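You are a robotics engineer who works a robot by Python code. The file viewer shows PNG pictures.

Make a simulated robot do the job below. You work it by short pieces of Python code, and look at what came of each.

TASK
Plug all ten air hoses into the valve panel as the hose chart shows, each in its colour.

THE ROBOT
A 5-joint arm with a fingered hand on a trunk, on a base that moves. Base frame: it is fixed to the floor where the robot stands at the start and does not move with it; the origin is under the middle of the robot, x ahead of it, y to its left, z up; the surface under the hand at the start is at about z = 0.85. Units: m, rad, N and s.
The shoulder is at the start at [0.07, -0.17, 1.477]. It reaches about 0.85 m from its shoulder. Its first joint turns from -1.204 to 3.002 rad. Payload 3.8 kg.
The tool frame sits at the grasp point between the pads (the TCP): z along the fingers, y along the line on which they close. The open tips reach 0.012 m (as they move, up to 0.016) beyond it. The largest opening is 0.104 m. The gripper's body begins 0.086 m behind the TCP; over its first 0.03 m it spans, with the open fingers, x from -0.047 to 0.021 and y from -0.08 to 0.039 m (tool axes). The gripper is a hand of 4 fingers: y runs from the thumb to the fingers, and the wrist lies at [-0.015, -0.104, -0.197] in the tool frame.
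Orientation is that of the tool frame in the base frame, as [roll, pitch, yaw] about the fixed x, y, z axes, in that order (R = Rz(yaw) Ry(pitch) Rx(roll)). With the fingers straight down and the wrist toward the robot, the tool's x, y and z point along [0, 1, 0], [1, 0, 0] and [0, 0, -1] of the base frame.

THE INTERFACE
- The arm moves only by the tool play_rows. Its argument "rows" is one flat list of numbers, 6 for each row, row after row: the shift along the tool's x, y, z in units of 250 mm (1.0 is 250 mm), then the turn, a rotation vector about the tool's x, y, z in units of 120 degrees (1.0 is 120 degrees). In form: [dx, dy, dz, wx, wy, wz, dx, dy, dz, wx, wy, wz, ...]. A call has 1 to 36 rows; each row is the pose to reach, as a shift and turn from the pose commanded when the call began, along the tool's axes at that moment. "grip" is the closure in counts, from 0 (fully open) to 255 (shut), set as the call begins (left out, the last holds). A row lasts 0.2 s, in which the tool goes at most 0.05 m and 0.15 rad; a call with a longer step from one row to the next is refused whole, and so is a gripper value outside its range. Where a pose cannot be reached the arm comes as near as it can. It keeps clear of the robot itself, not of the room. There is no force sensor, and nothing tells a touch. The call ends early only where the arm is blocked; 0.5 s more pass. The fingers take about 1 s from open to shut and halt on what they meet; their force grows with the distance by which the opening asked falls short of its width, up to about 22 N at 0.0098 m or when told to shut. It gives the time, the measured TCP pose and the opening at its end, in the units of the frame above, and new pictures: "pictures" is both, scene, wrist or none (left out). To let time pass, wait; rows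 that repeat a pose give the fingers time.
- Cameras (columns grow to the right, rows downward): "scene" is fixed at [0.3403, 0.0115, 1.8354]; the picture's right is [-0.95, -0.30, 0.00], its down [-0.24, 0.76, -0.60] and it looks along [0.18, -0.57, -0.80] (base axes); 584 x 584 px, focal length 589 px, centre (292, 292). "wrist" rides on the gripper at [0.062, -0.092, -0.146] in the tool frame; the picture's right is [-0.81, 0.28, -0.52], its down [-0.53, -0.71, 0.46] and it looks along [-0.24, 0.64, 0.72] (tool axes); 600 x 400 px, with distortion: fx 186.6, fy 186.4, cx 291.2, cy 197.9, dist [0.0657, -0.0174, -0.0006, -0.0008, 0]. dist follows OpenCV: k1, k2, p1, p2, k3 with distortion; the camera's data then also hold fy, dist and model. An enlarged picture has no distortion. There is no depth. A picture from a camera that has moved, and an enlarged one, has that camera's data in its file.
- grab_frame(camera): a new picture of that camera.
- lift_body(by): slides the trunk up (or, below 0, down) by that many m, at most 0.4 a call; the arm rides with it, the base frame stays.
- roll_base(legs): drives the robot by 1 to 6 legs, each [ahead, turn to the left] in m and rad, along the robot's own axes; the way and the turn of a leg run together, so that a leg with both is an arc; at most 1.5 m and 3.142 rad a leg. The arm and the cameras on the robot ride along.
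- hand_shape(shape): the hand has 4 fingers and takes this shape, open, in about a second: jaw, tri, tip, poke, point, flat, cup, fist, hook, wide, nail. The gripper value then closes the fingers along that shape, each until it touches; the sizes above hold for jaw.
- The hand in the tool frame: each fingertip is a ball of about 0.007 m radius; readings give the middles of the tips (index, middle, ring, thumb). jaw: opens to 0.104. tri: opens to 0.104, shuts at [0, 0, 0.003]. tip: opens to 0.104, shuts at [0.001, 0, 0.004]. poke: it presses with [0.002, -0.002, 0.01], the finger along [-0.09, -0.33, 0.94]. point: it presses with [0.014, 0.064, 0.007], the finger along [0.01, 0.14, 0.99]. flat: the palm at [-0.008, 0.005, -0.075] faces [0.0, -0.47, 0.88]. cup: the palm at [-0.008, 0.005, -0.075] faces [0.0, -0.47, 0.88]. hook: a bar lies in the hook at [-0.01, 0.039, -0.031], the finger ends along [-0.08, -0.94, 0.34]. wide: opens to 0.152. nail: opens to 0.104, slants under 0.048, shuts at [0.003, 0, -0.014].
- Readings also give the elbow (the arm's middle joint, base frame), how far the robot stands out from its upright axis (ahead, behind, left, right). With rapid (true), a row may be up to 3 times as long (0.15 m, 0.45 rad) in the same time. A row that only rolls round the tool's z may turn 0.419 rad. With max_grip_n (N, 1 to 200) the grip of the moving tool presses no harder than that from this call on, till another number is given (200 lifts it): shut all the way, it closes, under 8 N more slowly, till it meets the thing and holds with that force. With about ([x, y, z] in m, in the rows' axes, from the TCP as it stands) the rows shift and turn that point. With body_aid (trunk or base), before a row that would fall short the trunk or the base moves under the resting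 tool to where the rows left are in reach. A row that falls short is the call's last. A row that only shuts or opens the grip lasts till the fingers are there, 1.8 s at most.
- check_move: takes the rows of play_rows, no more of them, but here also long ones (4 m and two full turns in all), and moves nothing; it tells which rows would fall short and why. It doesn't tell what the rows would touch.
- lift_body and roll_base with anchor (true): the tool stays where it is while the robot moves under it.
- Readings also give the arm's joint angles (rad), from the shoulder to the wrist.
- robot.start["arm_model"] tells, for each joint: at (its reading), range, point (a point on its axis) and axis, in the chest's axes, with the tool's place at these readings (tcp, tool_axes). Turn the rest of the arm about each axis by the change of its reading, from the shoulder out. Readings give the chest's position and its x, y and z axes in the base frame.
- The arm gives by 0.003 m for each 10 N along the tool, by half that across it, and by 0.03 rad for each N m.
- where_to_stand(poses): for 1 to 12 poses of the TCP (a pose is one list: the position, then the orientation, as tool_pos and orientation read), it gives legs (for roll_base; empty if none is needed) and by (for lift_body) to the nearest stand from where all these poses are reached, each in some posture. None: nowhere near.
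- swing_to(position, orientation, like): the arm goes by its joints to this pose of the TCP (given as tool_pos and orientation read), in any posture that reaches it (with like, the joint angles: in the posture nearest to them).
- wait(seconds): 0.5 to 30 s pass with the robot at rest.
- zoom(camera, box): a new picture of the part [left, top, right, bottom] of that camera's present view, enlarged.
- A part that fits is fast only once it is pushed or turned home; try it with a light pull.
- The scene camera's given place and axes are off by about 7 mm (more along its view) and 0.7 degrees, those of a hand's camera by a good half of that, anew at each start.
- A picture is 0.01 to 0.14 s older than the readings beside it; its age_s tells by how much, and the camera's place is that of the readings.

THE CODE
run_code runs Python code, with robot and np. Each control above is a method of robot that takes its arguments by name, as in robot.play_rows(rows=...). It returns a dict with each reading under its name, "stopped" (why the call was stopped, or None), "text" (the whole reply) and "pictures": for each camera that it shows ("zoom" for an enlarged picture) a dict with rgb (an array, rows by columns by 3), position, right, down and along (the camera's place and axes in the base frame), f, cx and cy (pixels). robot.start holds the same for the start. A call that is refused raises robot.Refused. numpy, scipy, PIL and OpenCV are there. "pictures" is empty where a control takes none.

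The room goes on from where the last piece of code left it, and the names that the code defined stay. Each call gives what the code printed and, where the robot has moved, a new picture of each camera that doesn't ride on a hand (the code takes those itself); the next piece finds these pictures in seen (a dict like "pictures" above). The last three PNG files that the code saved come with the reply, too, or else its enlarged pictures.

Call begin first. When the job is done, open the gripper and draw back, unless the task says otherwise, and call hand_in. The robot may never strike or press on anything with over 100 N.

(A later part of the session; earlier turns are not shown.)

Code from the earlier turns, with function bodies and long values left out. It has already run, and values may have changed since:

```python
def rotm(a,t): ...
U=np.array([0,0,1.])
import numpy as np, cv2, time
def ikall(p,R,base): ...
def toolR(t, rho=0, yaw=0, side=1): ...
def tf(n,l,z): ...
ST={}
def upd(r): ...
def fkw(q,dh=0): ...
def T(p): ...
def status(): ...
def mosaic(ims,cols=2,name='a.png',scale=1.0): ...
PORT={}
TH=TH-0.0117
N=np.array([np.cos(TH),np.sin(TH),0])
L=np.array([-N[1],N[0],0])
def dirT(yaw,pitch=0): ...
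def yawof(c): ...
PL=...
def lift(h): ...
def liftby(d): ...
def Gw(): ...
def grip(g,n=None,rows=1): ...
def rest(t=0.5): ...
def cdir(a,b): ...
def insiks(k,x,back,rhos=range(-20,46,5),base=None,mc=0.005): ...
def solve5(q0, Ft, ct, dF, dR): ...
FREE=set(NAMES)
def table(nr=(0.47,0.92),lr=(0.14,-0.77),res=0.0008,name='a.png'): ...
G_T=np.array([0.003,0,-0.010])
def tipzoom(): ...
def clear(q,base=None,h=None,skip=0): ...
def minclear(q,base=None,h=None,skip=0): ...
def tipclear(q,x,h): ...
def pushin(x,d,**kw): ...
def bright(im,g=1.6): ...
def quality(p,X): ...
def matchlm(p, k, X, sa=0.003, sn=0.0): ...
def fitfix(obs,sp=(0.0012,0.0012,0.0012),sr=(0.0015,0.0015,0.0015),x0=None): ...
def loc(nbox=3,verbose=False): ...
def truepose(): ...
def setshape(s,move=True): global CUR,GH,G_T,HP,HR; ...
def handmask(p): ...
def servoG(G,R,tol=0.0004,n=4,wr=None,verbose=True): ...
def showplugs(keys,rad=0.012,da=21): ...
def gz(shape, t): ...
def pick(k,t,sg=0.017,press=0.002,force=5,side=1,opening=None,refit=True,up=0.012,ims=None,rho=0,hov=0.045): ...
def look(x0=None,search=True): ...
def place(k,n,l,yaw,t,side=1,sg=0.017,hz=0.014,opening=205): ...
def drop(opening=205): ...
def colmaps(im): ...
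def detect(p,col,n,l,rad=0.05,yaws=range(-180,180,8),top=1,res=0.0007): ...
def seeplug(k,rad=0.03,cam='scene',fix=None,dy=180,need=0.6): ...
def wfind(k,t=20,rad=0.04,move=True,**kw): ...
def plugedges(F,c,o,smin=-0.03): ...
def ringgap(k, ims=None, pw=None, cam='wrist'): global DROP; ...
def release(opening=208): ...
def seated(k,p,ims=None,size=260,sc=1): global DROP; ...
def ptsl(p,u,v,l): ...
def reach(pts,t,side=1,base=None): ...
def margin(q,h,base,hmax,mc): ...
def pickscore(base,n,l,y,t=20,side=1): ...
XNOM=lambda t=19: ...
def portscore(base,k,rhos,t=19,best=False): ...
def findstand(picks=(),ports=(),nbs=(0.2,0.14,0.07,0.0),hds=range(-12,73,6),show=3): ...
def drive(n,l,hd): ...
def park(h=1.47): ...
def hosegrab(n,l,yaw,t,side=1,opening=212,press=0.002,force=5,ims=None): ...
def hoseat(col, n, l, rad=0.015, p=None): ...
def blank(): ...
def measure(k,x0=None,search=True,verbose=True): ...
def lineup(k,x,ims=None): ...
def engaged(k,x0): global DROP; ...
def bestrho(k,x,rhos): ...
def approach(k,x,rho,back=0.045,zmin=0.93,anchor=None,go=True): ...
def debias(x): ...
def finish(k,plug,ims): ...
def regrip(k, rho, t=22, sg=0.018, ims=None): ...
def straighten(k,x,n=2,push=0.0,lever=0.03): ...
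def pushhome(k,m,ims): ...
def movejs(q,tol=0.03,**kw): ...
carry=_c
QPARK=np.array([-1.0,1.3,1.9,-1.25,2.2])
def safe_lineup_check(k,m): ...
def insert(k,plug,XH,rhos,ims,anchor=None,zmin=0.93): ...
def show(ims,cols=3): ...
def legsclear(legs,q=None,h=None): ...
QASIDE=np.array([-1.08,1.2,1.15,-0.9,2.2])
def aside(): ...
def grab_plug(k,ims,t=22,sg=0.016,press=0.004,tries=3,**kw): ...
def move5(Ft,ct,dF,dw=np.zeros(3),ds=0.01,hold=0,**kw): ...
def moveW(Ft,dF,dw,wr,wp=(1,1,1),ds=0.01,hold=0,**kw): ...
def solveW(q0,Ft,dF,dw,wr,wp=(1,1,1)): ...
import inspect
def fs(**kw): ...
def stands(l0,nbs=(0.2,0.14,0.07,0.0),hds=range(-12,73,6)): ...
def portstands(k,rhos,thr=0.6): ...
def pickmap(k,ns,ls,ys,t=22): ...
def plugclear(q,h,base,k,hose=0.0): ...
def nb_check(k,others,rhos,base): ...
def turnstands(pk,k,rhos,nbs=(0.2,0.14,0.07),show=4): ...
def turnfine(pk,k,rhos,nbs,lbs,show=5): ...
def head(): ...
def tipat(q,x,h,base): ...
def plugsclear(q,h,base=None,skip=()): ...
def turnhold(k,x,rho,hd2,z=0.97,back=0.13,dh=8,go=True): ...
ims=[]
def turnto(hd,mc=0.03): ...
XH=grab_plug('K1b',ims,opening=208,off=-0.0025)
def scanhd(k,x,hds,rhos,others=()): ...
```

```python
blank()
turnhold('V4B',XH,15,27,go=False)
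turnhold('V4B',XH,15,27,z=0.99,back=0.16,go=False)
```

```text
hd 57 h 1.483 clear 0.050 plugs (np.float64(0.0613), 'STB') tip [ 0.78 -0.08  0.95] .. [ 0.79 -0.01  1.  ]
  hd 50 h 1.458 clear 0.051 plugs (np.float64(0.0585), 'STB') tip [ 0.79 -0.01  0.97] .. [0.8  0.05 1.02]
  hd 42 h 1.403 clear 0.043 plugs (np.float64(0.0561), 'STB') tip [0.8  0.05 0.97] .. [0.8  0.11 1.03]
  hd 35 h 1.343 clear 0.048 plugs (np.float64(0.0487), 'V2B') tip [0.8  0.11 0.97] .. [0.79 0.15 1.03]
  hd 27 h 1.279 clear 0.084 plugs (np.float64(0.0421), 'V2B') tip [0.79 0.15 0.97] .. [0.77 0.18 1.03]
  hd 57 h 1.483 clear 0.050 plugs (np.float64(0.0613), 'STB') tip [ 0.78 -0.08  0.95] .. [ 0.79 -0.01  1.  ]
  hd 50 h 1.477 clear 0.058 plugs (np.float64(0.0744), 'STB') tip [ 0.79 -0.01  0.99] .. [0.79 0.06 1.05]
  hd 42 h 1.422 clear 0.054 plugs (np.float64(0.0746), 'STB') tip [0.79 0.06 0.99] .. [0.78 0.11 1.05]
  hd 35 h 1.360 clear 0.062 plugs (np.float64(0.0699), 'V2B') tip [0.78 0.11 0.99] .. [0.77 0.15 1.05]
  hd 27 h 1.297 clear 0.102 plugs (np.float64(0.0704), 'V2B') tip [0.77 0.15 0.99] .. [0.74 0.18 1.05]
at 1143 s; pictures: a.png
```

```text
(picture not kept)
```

```python
blank()
import dis
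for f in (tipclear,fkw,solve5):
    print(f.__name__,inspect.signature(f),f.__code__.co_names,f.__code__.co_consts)
print(tipat(ST['q'],XH,1.4,ST['base']),tipat(ST['q'],XH,1.4,(ST['base'][0],ST['base'][1],ST['base'][2]-0.2)))
print(list(ST))
```

```text
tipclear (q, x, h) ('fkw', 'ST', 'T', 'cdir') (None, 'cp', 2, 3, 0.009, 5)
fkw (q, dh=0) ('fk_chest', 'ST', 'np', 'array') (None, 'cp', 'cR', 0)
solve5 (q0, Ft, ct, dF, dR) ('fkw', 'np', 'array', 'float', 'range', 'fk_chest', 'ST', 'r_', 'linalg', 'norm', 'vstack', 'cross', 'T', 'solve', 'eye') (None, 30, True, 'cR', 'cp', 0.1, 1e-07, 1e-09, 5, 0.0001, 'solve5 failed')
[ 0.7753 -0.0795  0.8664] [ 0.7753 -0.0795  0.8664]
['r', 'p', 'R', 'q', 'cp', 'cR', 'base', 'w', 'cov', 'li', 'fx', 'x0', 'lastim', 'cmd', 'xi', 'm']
at 1143 s; pictures: a.png
```

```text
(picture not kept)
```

```python
blank()
def tipat(q,x,h,base):
    b=ST['base']; p=tf(*tipclear(q,x,h)); c=np.array([b[0],b[1],0]); return np.array(T(c+rotm(U,base[2]-b[2])@(p-c)))
def turnhold(k,x,rho,hd2,z=0.97,back=0.13,dh=8,go=True):
    b=ST['base']; hd1=head(); B=lambda hd:(b[0],b[1],TH+np.radians(hd)); ct=cdir(*x[3:5])
    r_,q2,h2=max(insiks(k,x,0.0,rhos=[rho],base=B(hd2),mc=0.003),key=lambda s:margin(s[1],s[2],B(hd2),1.48,0.003))
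    for s in range(6): q2=solve5(q2,x[:3],ct,rotm(U,np.radians(hd1-hd2))@(-back/6*N),np.eye(3))
    q1=ST['q'].copy(); ns=int(abs(hd2-hd1)/dh)+1; plan=[]; qp,hp=q1,hd1
    hz=lambda q:min(1.483,1.3+z-tipat(q,x,1.3,b)[2])
    for s in np.linspace(0,1,ns+1)[1:]:
        q=q1+(q2-q1)*s; hd=hd1+(hd2-hd1)*s; h=max(hz(qp),hz(q))
        P=[(qp,a) for a in np.linspace(hp,hd,3)]+[(qp+(q-qp)*u,hd) for u in (0.5,1)]
        c=min(min(clear(a,B(e),h).values()) for a,e in P); cp_=min(plugsclear(a,h,B(e)) for a,e in P); tt=np.array([tipat(a,x,h,B(e)) for a,e in P])
        print('  hd %.0f h %.3f clear %.3f plugs %.3f %s tip %s .. %s'%(hd,h,c,*cp_,tt[2].round(2),tt[-1].round(2))); assert not go or (c>0.015 and cp_[0]>0.01)
        plan.append((hd,q,h)); qp,hp=q,hd
    if not go: return
    for hd,q,h in plan:
        lift(h); upd(robot.roll_base(legs=[[0,float(np.radians(hd-head()))]])); movejs(q,ds=0.02,da=0.08)
    rest(); status()
turnhold('V4B',XH,15,27,z=0.97,back=0.14,go=False)
```

```text
hd 57 h 1.483 clear 0.050 plugs 0.061 STB tip [ 0.77 -0.17  0.95] .. [ 0.81 -0.13  1.  ]
  hd 50 h 1.451 clear 0.051 plugs 0.054 STB tip [ 0.8  -0.23  0.97] .. [ 0.82 -0.19  1.03]
  hd 42 h 1.392 clear 0.045 plugs 0.049 V2B tip [ 0.8  -0.29  0.97] .. [ 0.82 -0.26  1.03]
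  hd 35 h 1.331 clear 0.079 plugs 0.043 V2B tip [ 0.79 -0.35  0.97] .. [ 0.8  -0.32  1.03]
  hd 27 h 1.272 clear 0.103 plugs 0.055 V2B tip [ 0.76 -0.41  0.97] .. [ 0.75 -0.39  1.03]
at 1143 s; pictures: a.png
```

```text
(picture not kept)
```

```python
blank(); ims=[]
turnhold('V4B',XH,15,27,z=0.97,back=0.14)
XH,im=look(XH); ims.append(im); show(ims)
```

```text
hd 57 h 1.483 clear 0.050 plugs 0.061 STB tip [ 0.77 -0.17  0.95] .. [ 0.81 -0.13  1.  ]
  hd 50 h 1.451 clear 0.051 plugs 0.054 STB tip [ 0.8  -0.23  0.97] .. [ 0.82 -0.19  1.03]
  hd 42 h 1.392 clear 0.045 plugs 0.049 V2B tip [ 0.8  -0.29  0.97] .. [ 0.82 -0.26  1.03]
  hd 35 h 1.331 clear 0.079 plugs 0.043 V2B tip [ 0.79 -0.35  0.97] .. [ 0.8  -0.32  1.03]
  hd 27 h 1.272 clear 0.103 plugs 0.055 V2B tip [ 0.76 -0.41  0.97] .. [ 0.75 -0.39  1.03]
short by [-0.    -0.016 -0.082  0.042  0.062] []
short by [-0.    -0.014 -0.078  0.043  0.057] []
tcp(T) [ 0.7354 -0.3979  0.997 ] q [ 0.358  0.836  1.662 -2.011  1.979] h 1.274 base(T) [ 0.0715 -0.1001] hd 27.0 w 0.0051
  F [19.1 -2.3 -5.4] pitch 19.4 side -1.5 grip at -17.0 off y 0.2 out -0.1 rms 0.07 used 0.79 sd [0.2 0.4 0.6 0.7 0.5]
at 1166 s; pictures: scene, a.png
```

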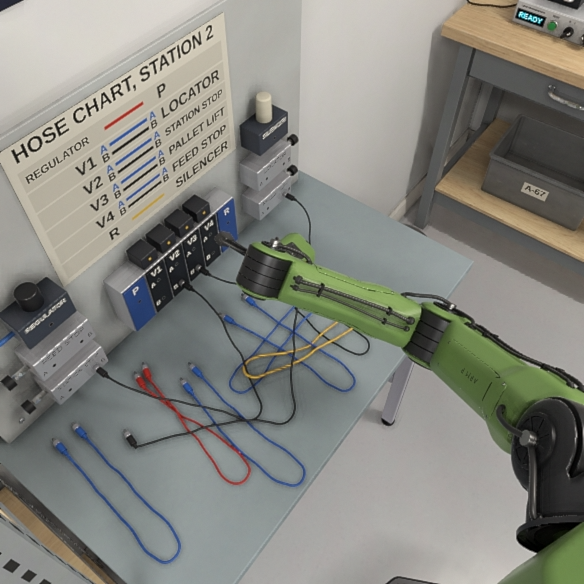

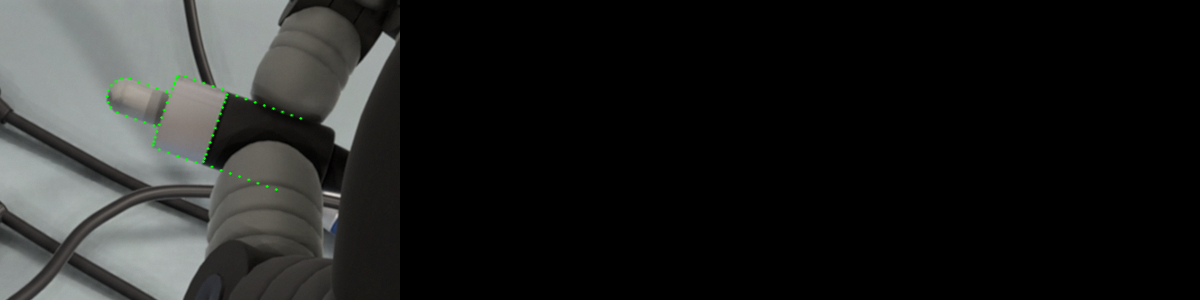

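```python
blank(); ims=[]
scanhd('V4B',XH,[head()],(10,12,15,17,20),['V3B'])
insert('V4B','K1b',XH,(12,15,17),ims,zmin=0.95); show(ims)
```

```text
27.01802095073357 15 [ 0.97  0.71  0.84 -1.62  1.66] 1.186 m 0.93 ('isl', 0.022) [('V3B', 0.0053)]
27.01802095073357 15 [ 0.9   0.67  0.65 -1.37  1.72] 1.282 m 0.75 ('isl', 0.022) [('V3B', 0.0053)]
27.01802095073357 17 [ 1.07  0.73  0.85 -1.71  1.61] 1.139 m 0.31 ('isl', 0.022) [('V3B', 0.0067)]
27.01802095073357 17 [ 0.94  0.65  0.44 -1.21  1.73] 1.321 m 0.23 ('isl', 0.022) [('V3B', 0.0067)]
approach V4B rho 17: h 1.139 via 1.217 b 0.0 clear 0.053/0.053 n 0.76..0.85 z 0.95..1.02 span 0.00
 tip [-35.4  -2.3  -0.3] yaw -1.7 pit 0.1 | t 19.2 s 0.3 at -17.6 y 1.0 out 1.3 rms 0.08 u 0.90 w 5.1 | loc 16
 tip [-15.7   0.3  -0.3] yaw -0.2 pit 0.1 | t 19.1 s 0.4 at -17.6 y 1.0 out 1.4 rms 0.08 u 0.89 w 5.1 | loc 16
 tip [-9.5 -0.6  0.2] yaw -0.2 pit 0.1 | t 19.0 s 0.4 at -17.6 y 1.0 out 1.4 rms 0.08 u 0.89 w 5.1 | loc 13
 tip [-3.8  0.6  0.5] yaw 0.0 pit -0.2 | t 19.2 s 0.5 at -17.6 y 1.0 out 1.4 rms 0.07 u 0.88 w 5.1 | loc 12
 clearance when home ('isl', 0.019)
 F [-6.1 -0.3  0. ] yaw 1.1 pit -3.9 G [-22.    0.3   2.3] | t 23.2 at -16.1 out 0.9 rms 0.06 u 0.82 w 5.1 | loc 7
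 F [-3.8 -0.4  0.2] yaw 3.0 pit -3.2 G [-18.   -0.1   2. ] | t 22.9 at -14.3 out 0.7 rms 0.07 u 0.76 w 5.1 | loc 5
 F [0.5 0.1 0.1] yaw 0.5 pit 0.4 G [-12.7   0.7   1.2] | t 19.0 at -13.2 out 0.9 rms 0.08 u 0.73 w 4.9 | loc 1
   (np.float64(-0.35), 29.1, array([ 0.4, -0.3]))
 cmd 20.0 slip 2.4; under light pull: gap (np.float64(0.49), 24.2, array([-0.5,  4.4]))
V4B seated: gap 0.95 off [ 0.2 -0.1] ang [-0.7  4.4] rms 0.07 used 1.00 loc 15
at 1190 s; pictures: scene, a.png
```

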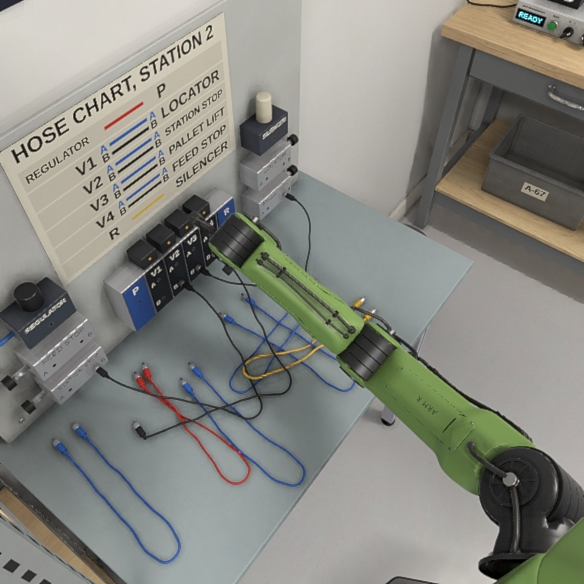

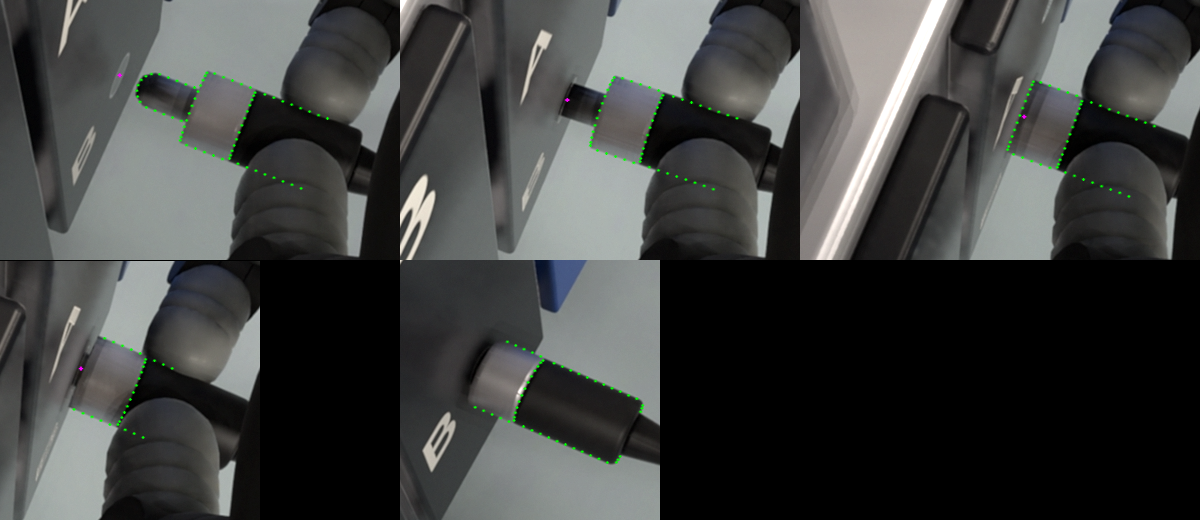

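```python
blank(); ims=[]
def pseudo(f):
    out=[]; line=None
    for i in dis.get_instructions(f):
        ln=i.positions.lineno
        if ln!=line: out.append('\n%s:'%ln); line=ln
        if i.opname in ('RESUME','PUSH_NULL','POP_TOP','CACHE','NOP','COPY','SWAP','TO_BOOL','NOT_TAKEN'): continue
        a=i.argrepr.replace(' + NULL','').replace('NULL + ','').replace(' + NULL|self','').replace('|self','')
        out.append(('=>' if i.opname.startswith('STORE') else '')+(a if a else i.opname.lower()[:9]+(str(i.arg) if i.arg is not None else '')))
    print(' '.join(out))
pseudo(pushhome)
x=regrip('V4B',15,ims=ims); show(ims)
```

```text
1: 
2: FREE discard k call1 PORT k binary_su m 'tip' binary_su - =>e0, m 'x' binary_su =>x, m 'xr' binary_su =>xr 0.006 =>cmd, cmd ST 'cmd' =>store_sub x ST 'xi' =>store_sub 
3: pushin x, e0 N @ cmd + N * 0.6 e0, e0 N @ N * - * + 0.0002 U * + call2 engaged k, xr call2 =>e, ims append e 'im' binary_su call1 
4: range 7 call1 get_iter extended_1 to L10 =>i 
5: ST 'w' binary_su 0.0015 bool(<) to L2 print 'grip lost' call1 False 
6: e 'u' binary_su 0.5 > =>good 
7: good to L3 e 'xr' binary_su =>xr, e 'at' binary_su =>at 
8: good to L4 e 'gap' binary_su 0.0006 bool(<) to L4 to L11 
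9: cmd 0.0235 bool(>) to L5 print 'push limit' call1 to L11 
10: good to L6 0.02 e 'c' binary_su e 'c' binary_su N @ N * - * to L7 np zeros 3 call1 =>lat, lat min 1 0.0013 max np linalg norm lat call1 1e-09 call2 / call2 *= =>lat 
11: cmd 0.015 bool(<) to L8 0.006 to L9 0.003 =>d 
12: pushin x, d N * lat + 0.08 d * U * + call2 cmd, d += =>cmd, cmd ST 'cmd' =>store_sub engaged k, xr call2 =>e extended_1 to L1 
4: end_for 
13: ims append e 'im' binary_su call1 
14: ringgap k call1 =>g print '  ' g call2 np zeros 3 call1 =>lat 
15: g 1 binary_su 15 bool(>) to L12 np radians g 2 binary_su call1 =>a 0.025 a 0 binary_su L * a 1 binary_su U * + * =>lat, lat min 1 0.0015 max np linalg norm lat call1 1e-09 call2 / call2 *= =>lat 
16: pushin x 0.002 N * lat + call2 cmd 0.002 += =>cmd, cmd ST 'cmd' =>store_sub 
17: max 0 at m 'at' binary_su - 0.002 - call2 =>slip, cmd 0.009 - slip - =>back 
18: pushin x back 0.002 + unary_neg N * 0.0005 U * - call2 ringgap k, ims call2 =>g print ' cmd %.1f slip %.1f; under light pull: gap' cmd 1000 * slip 1000 * build_tup2 % g call2 
19: pushin x 0.002 N * call2 g 0 binary_su 0.7 < return_va
  [13.1  3.9 -8.5] 18
  [  6.    5.2 -16.5] 16
  [ 6.6 -0.7  0. ] 11
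  err [-0.5 -0.2  0.5] 11 (np.float64(0.95), 32.4, array([-0.8,  3.6]))
  w 0.0052 (np.float64(0.9), 27.1, array([-1.2,  3.1]))
at 1204 s; pictures: scene, a.png
```

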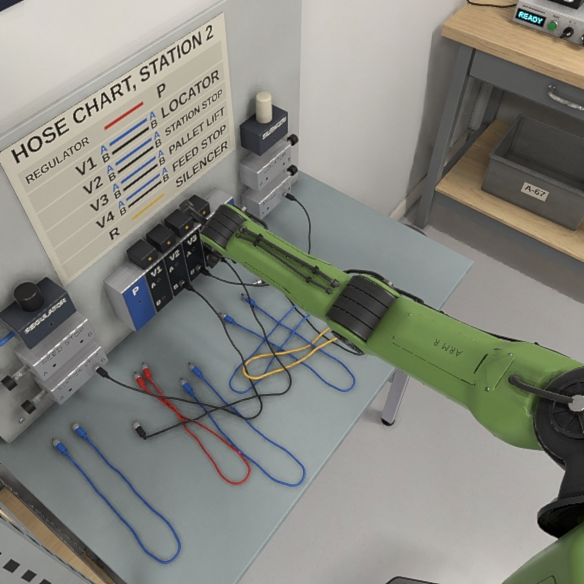

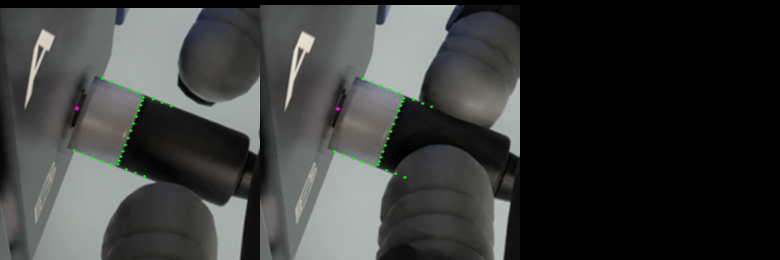

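```python
blank(); ims=[]
def unload(k,x,back,ims=None):
    ns=int(back/0.004)+1
    for i in range(ns):
        g=ringgap(k); lat=np.zeros(3)
        if g[1]>15 and np.abs(g[2]).max()>0.7:
            a=np.radians(g[2]); lat=0.025*(a[0]*L+a[1]*U); lat*=min(1,0.001/np.linalg.norm(lat))
        print('   unload',g); pushin(x,-back/ns*N+lat)
    g=ringgap(k,ims); print('   unloaded',g); return g
def settle(k,x,ims=None):
    straighten(k,x,2); pushin(x,0.005*N+0.0005*U); g=straighten(k,x,1); pushin(x,0.004*N+0.0005*U); g=ringgap(k); b=0.007
    for i in range(2):
        if g[0]<0.1: break
        straighten(k,x,1); pushin(x,0.002*N); b+=0.001; g=ringgap(k)
    return unload(k,x,b,ims)
def pushhome(k,m,ims):
    FREE.discard(k); e0=PORT[k]-m['tip']; x=m['x']; xr=m['xr']; cmd=0.006; ST['cmd']=cmd; ST['xi']=x; at=m['at']
    pushin(x,(e0@N+cmd)*N+0.6*(e0-(e0@N)*N)+0.0002*U); e=engaged(k,xr); ims.append(e['im'])
    for i in range(7):
        if ST['w']<0.0015: print('grip lost'); return False
        good=e['u']>0.5
        if good: xr,at=e['xr'],e['at']
        if good and e['gap']<0.0006: break
        if cmd>0.0235: print('push limit'); break
        lat=0.02*(e['c']-(e['c']@N)*N) if good else np.zeros(3); lat*=min(1,0.0013/max(np.linalg.norm(lat),1e-9))
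        d=0.006 if cmd<0.015 else 0.003
        pushin(x,d*N+lat+0.08*d*U); cmd+=d; ST['cmd']=cmd; e=engaged(k,xr)
    ims.append(e['im']); g=ringgap(k); print('  ',g); lat=np.zeros(3)
    if g[1]>15:
        a=np.radians(g[2]); lat=0.025*(a[0]*L+a[1]*U); lat*=min(1,0.0015/max(np.linalg.norm(lat),1e-9))
    if g[0]>-0.1 or np.abs(g[2]).max()>1: pushin(x,0.002*N+lat); cmd+=0.002; ST['cmd']=cmd
    slip=max(0,at-m['at']-0.002); back=max(0.002,cmd-0.009-slip-0.002); print(' cmd %.1f slip %.1f'%(cmd*1000,slip*1000))
    g=unload(k,x,back,ims); return g[0]<0.4 and np.abs(g[2]).max()<2.5
g=settle('V4B',x,ims)
if g[0]<0.2 and np.abs(g[2]).max()<1.5: finish('V4B','K1b',ims)
show(ims)
```

```text
(np.float64(0.91), 27.1, array([-1.2,  3. ]))
   (np.float64(0.96), 25.8, array([-1.6,  2.4]))
   (np.float64(0.6), 28.6, array([ 2.9, -1.1]))
   unload (np.float64(-0.39), 28.9, array([ 0.5, -0. ]))
   unload (np.float64(-0.37), 28.7, array([-0.2, -0. ]))
   unloaded (np.float64(-0.32), 29.3, array([-0.4, -0.4]))
V4B seated: gap -0.26 off [0. 0.] ang [-0.4 -0.5] rms 0.07 used 0.96 loc 19
at 1218 s; pictures: scene, a.png
```

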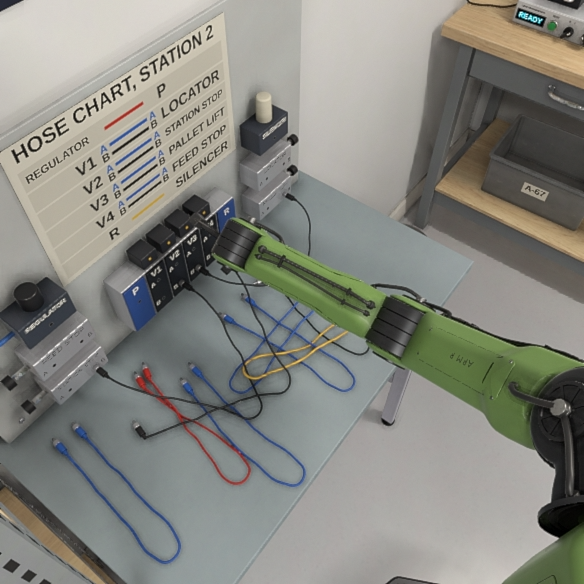

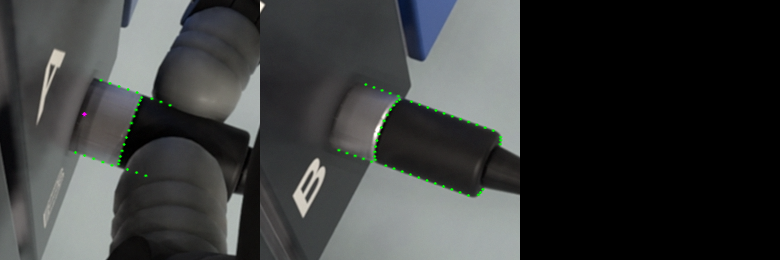

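```python
blank()
aside(); 
for k in ('K1a','B1b','B1a'):
    try: seeplug(k,0.04)
    except Exception as e: print(k,repr(e))
table()
```

```text
K1a scene (0.7689,-0.0502,-14.2) det 2.08 rms 0.09 used 0.92
B1b scene (0.8510,0.0139,-5.9) det 2.07 rms 0.12 used 0.92
B1a scene (0.8551,0.0538,-5.8) det 2.09 rms 0.13 used 0.92
at 1229 s; pictures: scene, a.png
```

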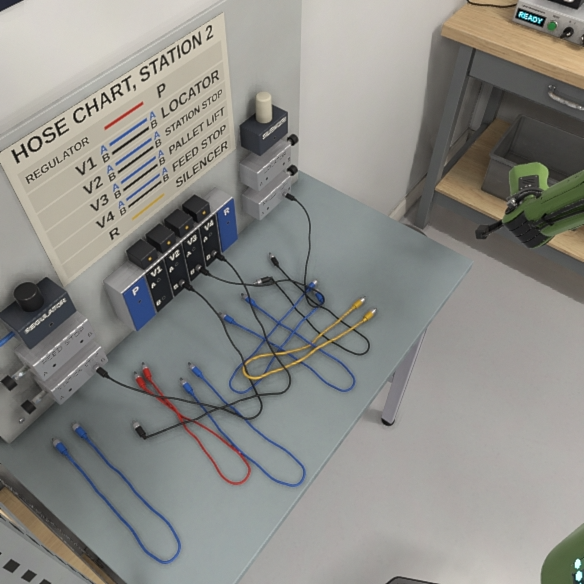

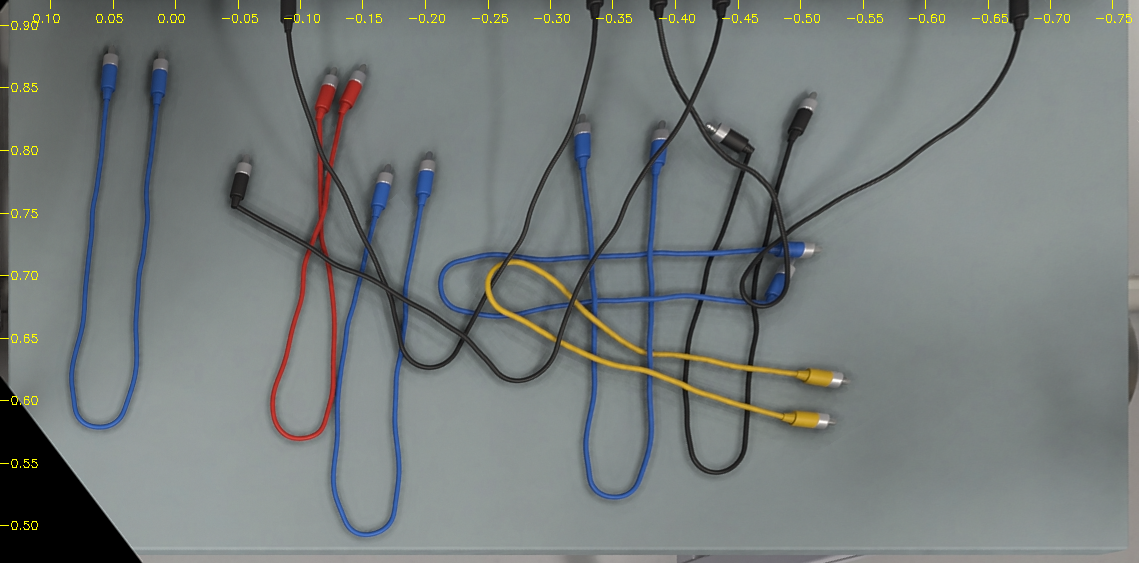

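```python
blank()
hb=hoseat('B',0.805,0.019); ha=hoseat('B',0.80,0.059); print(hb,ha)
for yb,ya in ((20,35),(25,40),(25,30)):
    print(yb,ya)
    findstand(picks=[(hb[0],hb[1],yb,20),(0.55,-0.04,25,20)])
    findstand(picks=[(ha[0],ha[1],ya,20),(0.68,-0.02,30,20)])
    findstand(picks=[(hb[0],hb[1],yb,20),(0.55,-0.04,25,20),(ha[0],ha[1],ya,20),(0.68,-0.02,30,20)])
findstand(picks=[(0.72,0.0,25,22)],ports=[('STA',(-10,-5,0))])
findstand(picks=[(0.72,0.0,25,22),(hb[0],hb[1],25,20),(0.55,-0.04,25,20),(ha[0],ha[1],35,20)],ports=[('STA',(-10,-5,0))])
```

```text
(np.float64(0.8049520471679714), np.float64(0.018614419951359814), -7.089215240531498) (np.float64(0.8000136477775425), np.float64(0.059134617786547515), -5.788963071678766)
20 35
current -1.00 of 53 [(1.0, 0.07, 0.199, 36), (0.96, 0.07, 0.159, 42), (0.99, 0.0, 0.119, 48)]
current -1.00 of 0 []
current -1.00 of 0 []
25 40
current -1.00 of 60 [(0.97, 0.0, 0.079, 48), (1.0, 0.07, 0.239, 30), (1.0, 0.07, 0.199, 36)]
current -1.00 of 0 []
current -1.00 of 0 []
25 30
current -1.00 of 60 [(0.97, 0.0, 0.079, 48), (1.0, 0.07, 0.239, 30), (1.0, 0.07, 0.199, 36)]
current -1.00 of 0 []
current -1.00 of 0 []
current -1.00 of 66 [(0.98, 0.14, 0.18, 42), (0.97, 0.14, 0.26, 36), (0.97, 0.2, 0.3, 30)]
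current -1.00 of 0 []
at 1229 s; pictures: a.png
```

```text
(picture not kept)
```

```python
blank()
for l_,y_ in ((-0.2,40),(-0.25,45),(-0.25,60)):
    findstand(picks=[(hb[0],hb[1],22,20),(0.53,l_,y_,20),(0.74,0.025,28,20),(0.66,-0.02,25,20),(0.53,-0.06,25,20)])
    findstand(picks=[(hb[0],hb[1],22,20),(0.53,l_,y_,20),(0.74,0.025,28,20),(0.66,-0.02,25,20),(0.53,-0.06,25,20)],ports=[('STA',(-10,-5,0))])
```

```text
current -1.00 of 5 [(0.16, 0.0, 0.285, 30), (0.09, 0.07, 0.365, 18), (-0.25, 0.07, 0.325, 24)]
current -1.00 of 0 []
current -1.00 of 5 [(0.43, 0.07, 0.285, 24), (0.16, 0.0, 0.285, 30), (0.23, 0.0, 0.245, 36)]
current -1.00 of 0 []
current -1.00 of 7 [(0.68, 0.07, 0.285, 24), (0.5, 0.0, 0.245, 36), (0.16, 0.0, 0.285, 30)]
current -1.00 of 0 []
at 1229 s; pictures: a.png
```

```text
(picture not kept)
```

```python
blank(); ims=[]
drive(0.07,0.235,30)
print([round(pickscore(ST['base'],*p,20),2) for p in ((hb[0],hb[1],22),(0.6,-0.04,25),(0.56,-0.05,15),(0.795,0.018,30))], portscore(ST['base'],'STA',(-10,-5,0),best=True))
hosegrab(hb[0],hb[1],22,20,opening=212,ims=ims)
liftby(0.895-Gw()[2])
carry(tf(0.60,-0.04,0.895),toolR(np.radians(20),0,np.radians(25))); rest()
ims.append(bright(tipzoom()['rgb'][:300,50:450],1.3)); show(ims); status()
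```

```text
legs [[0.0, -0.821], [-0.298, 0.0], [0.0, 1.047], [0.363, 0.0], [0.0, -0.175]] 0.07010441427086808
tcp(T) [ 0.531  -0.1743  1.0048] q [-1.005  1.302  1.908 -1.253  2.206] h 1.471 base(T) [0.0721 0.2354] hd 28.5 w 0.0199
[1.0, 1.0, 1.0, 1.0] (-1, None)
hose width 0.0
tcp(T) [ 0.5992 -0.0406  0.8857] q [-0.464  0.826  1.841 -1.26   2.18 ] h 1.382 base(T) [0.0716 0.2341] hd 28.5 w 0.0
at 1292 s; pictures: scene, a.png
```

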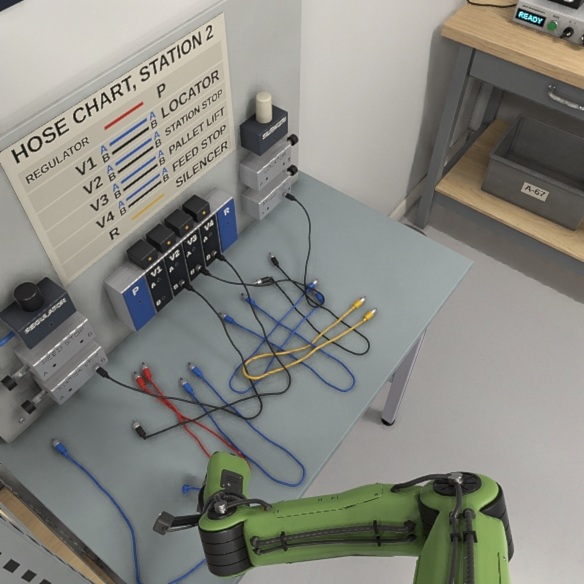

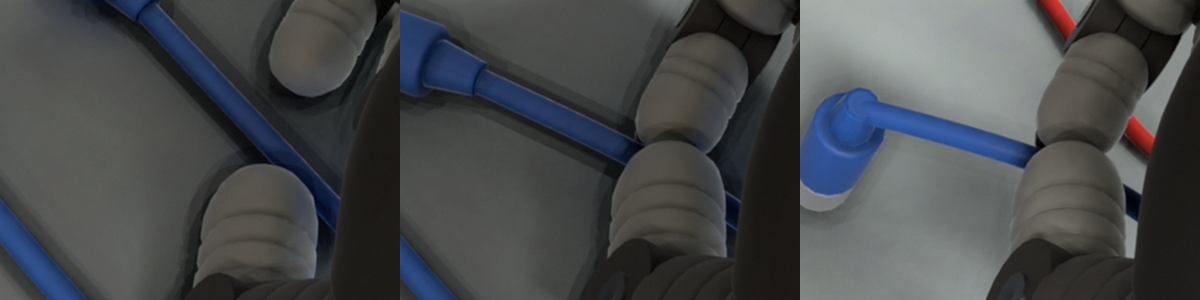

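```python
blank(); ims=[]
liftby(0.02)
turnto(10,0.02); ims.append(robot.grab_frame(camera='scene')['pictures']['scene']['rgb'])
turnto(-2,0.02); ims.append(robot.grab_frame(camera='wrist')['pictures']['wrist']['rgb']); mosaic(ims)
```

```text
tcp(T) [ 0.4844 -0.1961  0.905 ] q [-0.464  0.826  1.843 -1.262  2.18 ] h 1.401 base(T) [0.0728 0.2335] hd 9.7 w 0.0
tcp(T) [ 0.3872 -0.2713  0.9052] q [-0.463  0.824  1.843 -1.264  2.178] h 1.402 base(T) [0.0709 0.2333] hd -2.2 w 0.0
at 1298 s; pictures: scene, a.png
```

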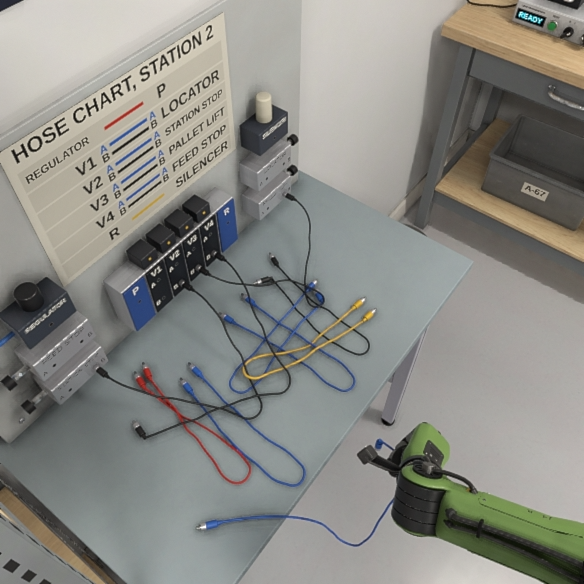

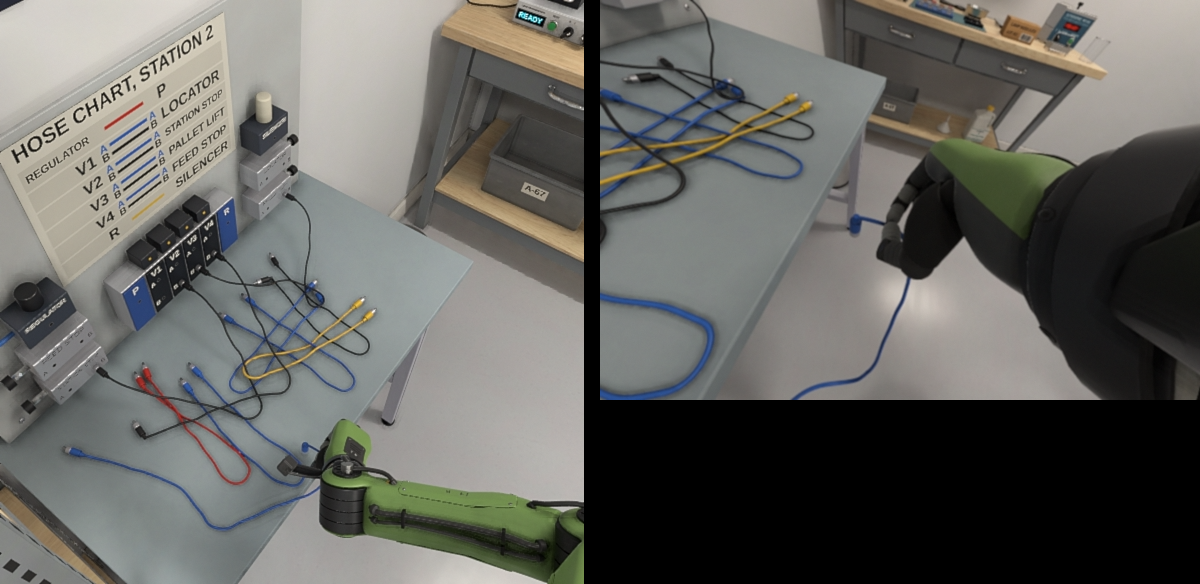

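```python
blank(); ims=[]
liftby(0.075)
moveW(G_T,0.16*N+0.05*U-0.03*L,np.zeros(3),np.eye(3)*0.002,ds=0.025); status()
ims.append(robot.grab_frame(camera='scene')['pictures']['scene']['rgb'])
ims.append(robot.grab_frame(camera='wrist')['pictures']['wrist']['rgb']); mosaic(ims)
print(np.degrees(yawof(ST['R'][:,0])), minclear(ST['q']))
```

```text
tcp(T) [ 0.5484 -0.2994  1.0297] q [-0.023  0.714  1.566 -1.105  2.037] h 1.475 base(T) [0.07   0.2339] hd -2.2 w 0.0
-7.689979782081105 ('table', 0.182)
at 1303 s; pictures: scene, a.png
```

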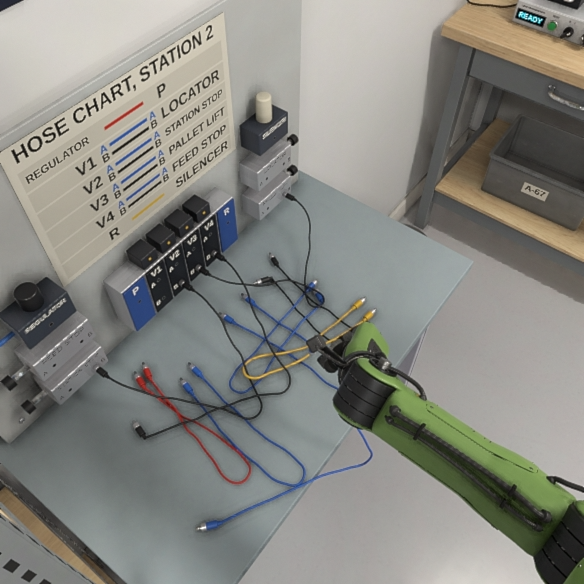

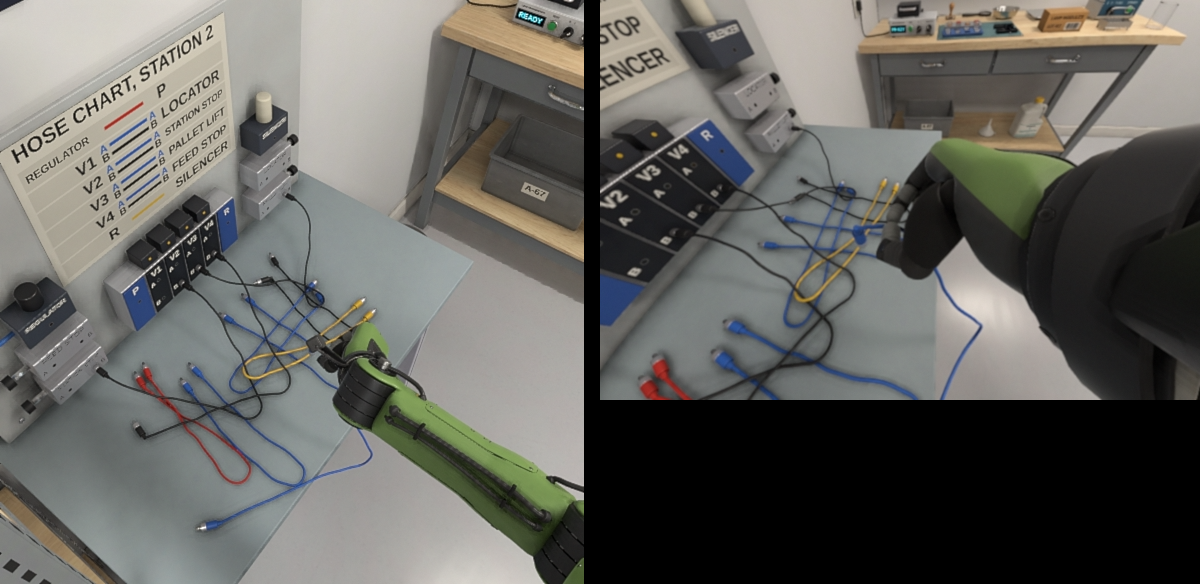

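```python
blank()
def reach(n,l,z,y,t=20,base=None):
    base=ST['base'] if base is None else base
    R=toolR(np.radians(t),0,np.radians(y)); s=[(round(float(margin(q,h,base,1.485,0.01)),2),round(h,2)) for q,h in ikall(tf(n,l,z)-R@G_T,R,base)]
    return max(s) if s else None
b=ST['base']
for hd in (-2,8,18,28):
    B=(b[0],b[1],TH+np.radians(hd))
    for p in ((0.62,-0.3,1.03),(0.66,-0.25,1.03),(0.70,-0.2,1.03),(0.7,-0.1,0.98),(0.68,-0.02,0.9)):
        print(hd,p,[(y,reach(*p,y,base=B)) for y in (0,20,40,60) if reach(*p,y,base=B) and reach(*p,y,base=B)[0]>0])
```

```text
-2 (0.62, -0.3, 1.03) [(0, (1.0, np.float64(1.38))), (60, (0.92, np.float64(1.28)))]
-2 (0.66, -0.25, 1.03) [(60, (0.4, np.float64(1.26)))]
-2 (0.7, -0.2, 1.03) []
-2 (0.7, -0.1, 0.98) [(40, (1.0, np.float64(1.41)))]
-2 (0.68, -0.02, 0.9) []
8 (0.62, -0.3, 1.03) [(40, (0.06, np.float64(1.4))), (60, (0.83, np.float64(1.36)))]
8 (0.66, -0.25, 1.03) [(0, (0.76, np.float64(1.44))), (60, (0.74, np.float64(1.34)))]
8 (0.7, -0.2, 1.03) [(60, (0.39, np.float64(1.32)))]
8 (0.7, -0.1, 0.98) []
8 (0.68, -0.02, 0.9) [(40, (1.0, np.float64(1.27))), (60, (0.02, np.float64(1.23)))]
18 (0.62, -0.3, 1.03) []
18 (0.66, -0.25, 1.03) [(60, (0.76, np.float64(1.41)))]
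18 (0.7, -0.2, 1.03) [(60, (0.61, np.float64(1.38)))]
18 (0.7, -0.1, 0.98) [(20, (0.89, np.float64(1.43))), (60, (0.33, np.float64(1.34)))]
18 (0.68, -0.02, 0.9) [(20, (0.27, np.float64(1.21))), (40, (1.0, np.float64(1.39)))]
28 (0.62, -0.3, 1.03) [(60, (0.07, np.float64(1.48)))]
28 (0.66, -0.25, 1.03) [(60, (0.34, np.float64(1.46)))]
28 (0.7, -0.2, 1.03) [(60, (0.78, np.float64(1.44)))]
28 (0.7, -0.1, 0.98) [(0, (0.25, np.float64(1.47))), (60, (0.56, np.float64(1.39)))]
28 (0.68, -0.02, 0.9) [(0, (0.23, np.float64(1.29))), (20, (1.0, np.float64(1.36))), (40, (0.74, np.float64(1.44))), (60, (0.36, np.float64(1.3)))]
at 1303 s; pictures: a.png
```

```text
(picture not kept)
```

```python
blank(); ims=[]
def cams(): 
    return [robot.grab_frame(camera=c)['pictures'][c]['rgb'] for c in ('scene','wrist')]
moveW(G_T,0.11*N+0.04*U+0.02*L,0.15*U,np.eye(3)*0.002,ds=0.012); rest(); status()
print(np.degrees(yawof(ST['R'][:,0])), minclear(ST['q'])); mosaic(cams())
```

```text
tcp(T) [ 0.661  -0.2788  1.0714] q [ 0.278  0.585  1.351 -0.958  1.887] h 1.476 base(T) [0.0713 0.233 ] hd -2.2 w 0.0
-6.945134648411035 ('table', 0.218)
at 1306 s; pictures: scene, a.png
```

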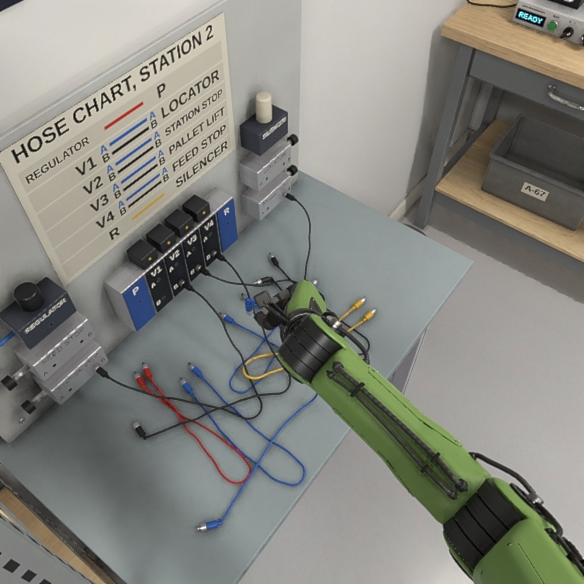

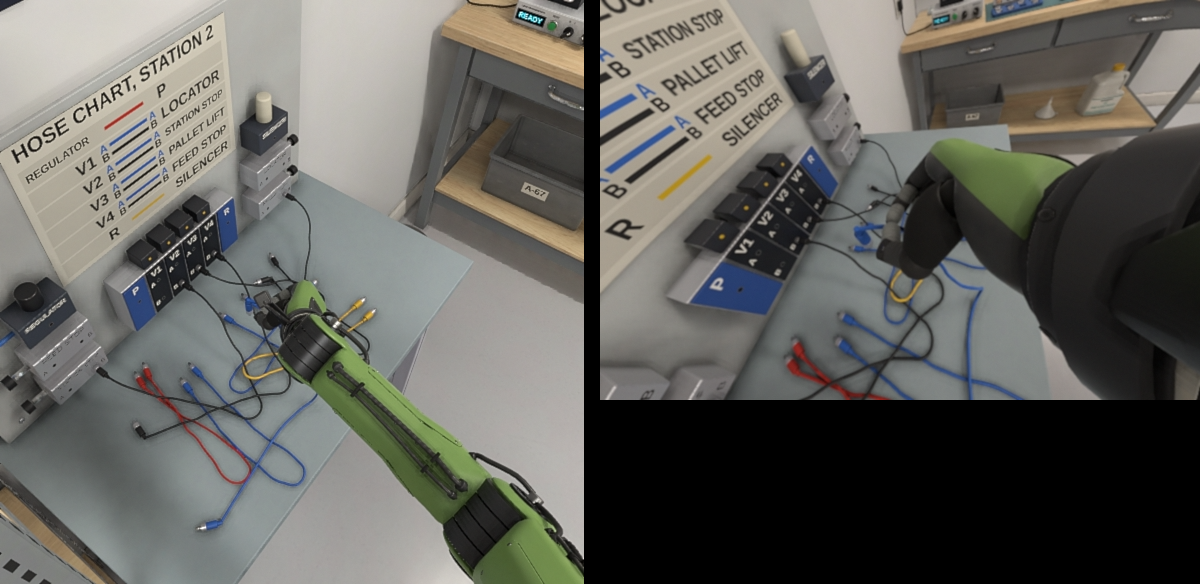

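```python
blank(); ims=[]
def Gat(q,h,base):
    return tipat(q,np.r_[G_T-0.009*cdir(0,0),0,0],h,base)
def swing(q2,hd2,z2,zs=None,dh=6,go=True,mc=0.015,ns=None):
    b=ST['base']; hd1=head(); B=lambda hd:(b[0],b[1],TH+np.radians(hd))
    q1=ST['q'].copy(); z1=Gw()[2]; ns=ns or max(int(abs(hd2-hd1)/dh)+1,int(np.abs(q2-q1).max()/0.25)+1); plan=[]; qp,hp,h0=q1,hd1,ST['cp'][2]
    for s in np.linspace(0,1,ns+1)[1:]:
        q=q1+(q2-q1)*s; hd=hd1+(hd2-hd1)*s; z=z1+(z2-z1)*s if zs is None else max(zs,z2) if s<0.999 else z2
        h=min(1.483,1.3+z-Gat(q,1.3,b)[2]); hm=max(h,h0)
        P=[(qp,a,hm) for a in np.linspace(hp,hd,3)]+[(qp+(q-qp)*u,hd,hm) for u in (0.5,1)]+[(q,hd,h)]
        c=min(min(clear(a,B(e),hh).values()) for a,e,hh in P); cp_=min(plugsclear(a,hh,B(e)) for a,e,hh in P); tt=np.array([Gat(a,hh,B(e)) for a,e,hh in P])
        print('  hd %.0f h %.3f clear %.3f plugs %.3f %s G %s .. %s'%(hd,h,c,*cp_,tt[2].round(2),tt[-1].round(2))); assert not go or (c>mc and cp_[0]>0.01)
        plan.append((hd,q,h)); qp,hp,h0=q,hd,h
    if not go: return
    for hd,q,h in plan:
        if h>ST['cp'][2]: lift(h)
        if abs(hd-head())>0.7: upd(robot.roll_base(legs=[[0,float(np.radians(hd-head()))]]))
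        movejs(q,ds=0.015,da=0.08)
        if h<ST['cp'][2]: lift(h)
    rest(); status()
def ikat(n,l,z,y,hd,t=20):
    b=ST['base']; B=(b[0],b[1],TH+np.radians(hd)); R=toolR(np.radians(t),0,np.radians(y))
    return max(ikall(tf(n,l,z)-R@G_T,R,B),key=lambda s:margin(s[0],s[1],B,1.485,0.01))
q2,h2=ikat(0.685,-0.02,0.90,45,18); print(q2,h2)
swing(q2,18,0.90)
mosaic(cams())
```

```text
[ 0.0482  0.4891  1.3296 -0.8289  1.3336] 1.4398722974825657
  hd 3 h 1.469 clear 0.177 plugs 0.170 V2B G [ 0.7  -0.23  1.08] .. [ 0.68 -0.21  1.04]
  hd 8 h 1.461 clear 0.134 plugs 0.160 STB G [ 0.72 -0.16  1.04] .. [ 0.69 -0.15  0.99]
  hd 13 h 1.452 clear 0.090 plugs 0.115 STB G [ 0.72 -0.09  0.99] .. [ 0.69 -0.08  0.95]
  hd 18 h 1.440 clear 0.045 plugs 0.086 STB G [ 0.72 -0.02  0.95] .. [ 0.69 -0.02  0.9 ]
tcp(T) [ 0.6863 -0.0186  0.8898] q [ 0.049  0.489  1.326 -0.824  1.335] h 1.441 base(T) [0.0701 0.2334] hd 18.0 w 0.0
at 1323 s; pictures: scene, a.png
```

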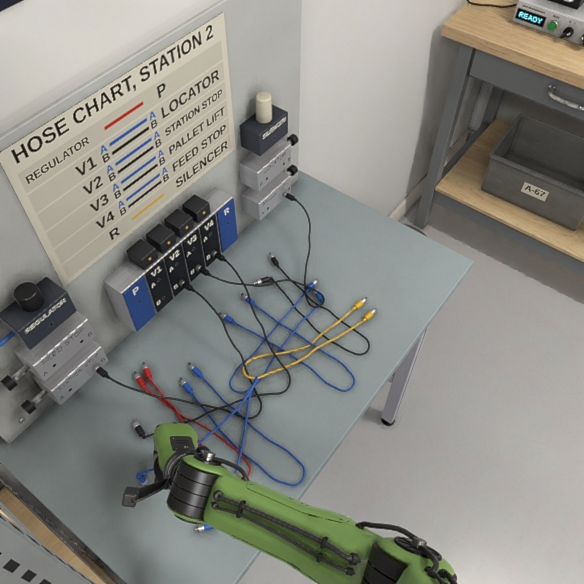

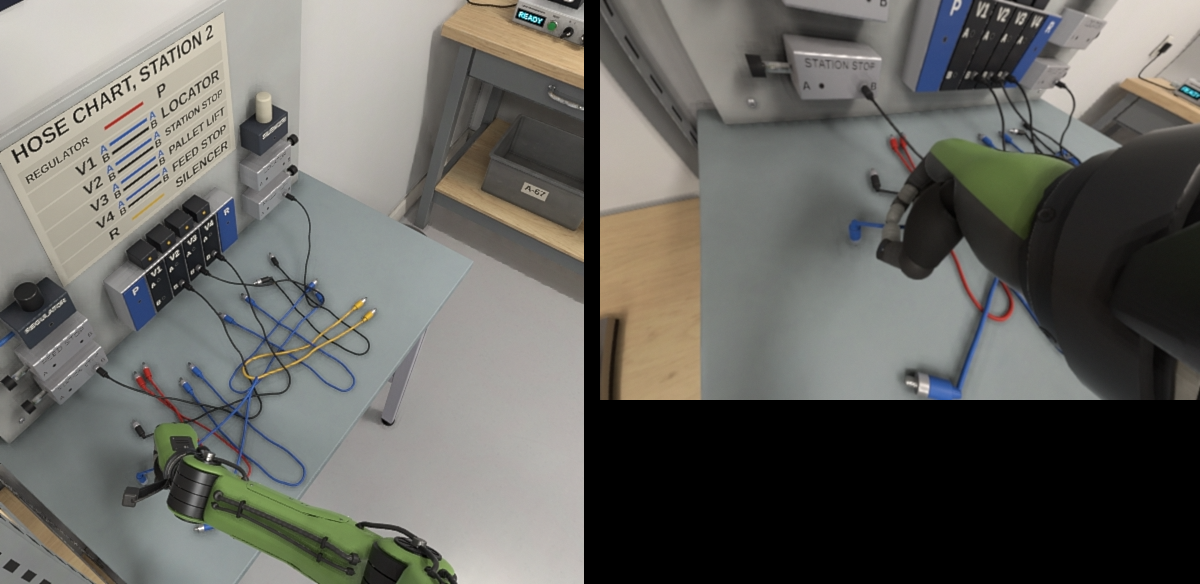

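```python
blank(); ims=[]
def laydown(yaw,back=0.045,z=0.862,ns=5):
    d=dirT(np.radians(yaw)); dz=(z-Gw()[2])/ns
    for i in range(ns):
        liftby(dz); moveW(G_T,-back/ns*d,np.zeros(3),np.eye(3)*0.004,ds=0.01)
    rest()
laydown(40); ims.append(bright(tipzoom()['rgb'][:300,50:450],1.3))
grip(212,200); rest(); ims.append(bright(tipzoom()['rgb'][:300,50:450],1.3)); liftby(0.04)
aside(); show(ims); table(name='b.png')
```

```text
at 1346 s; pictures: scene, a.png, b.png
```

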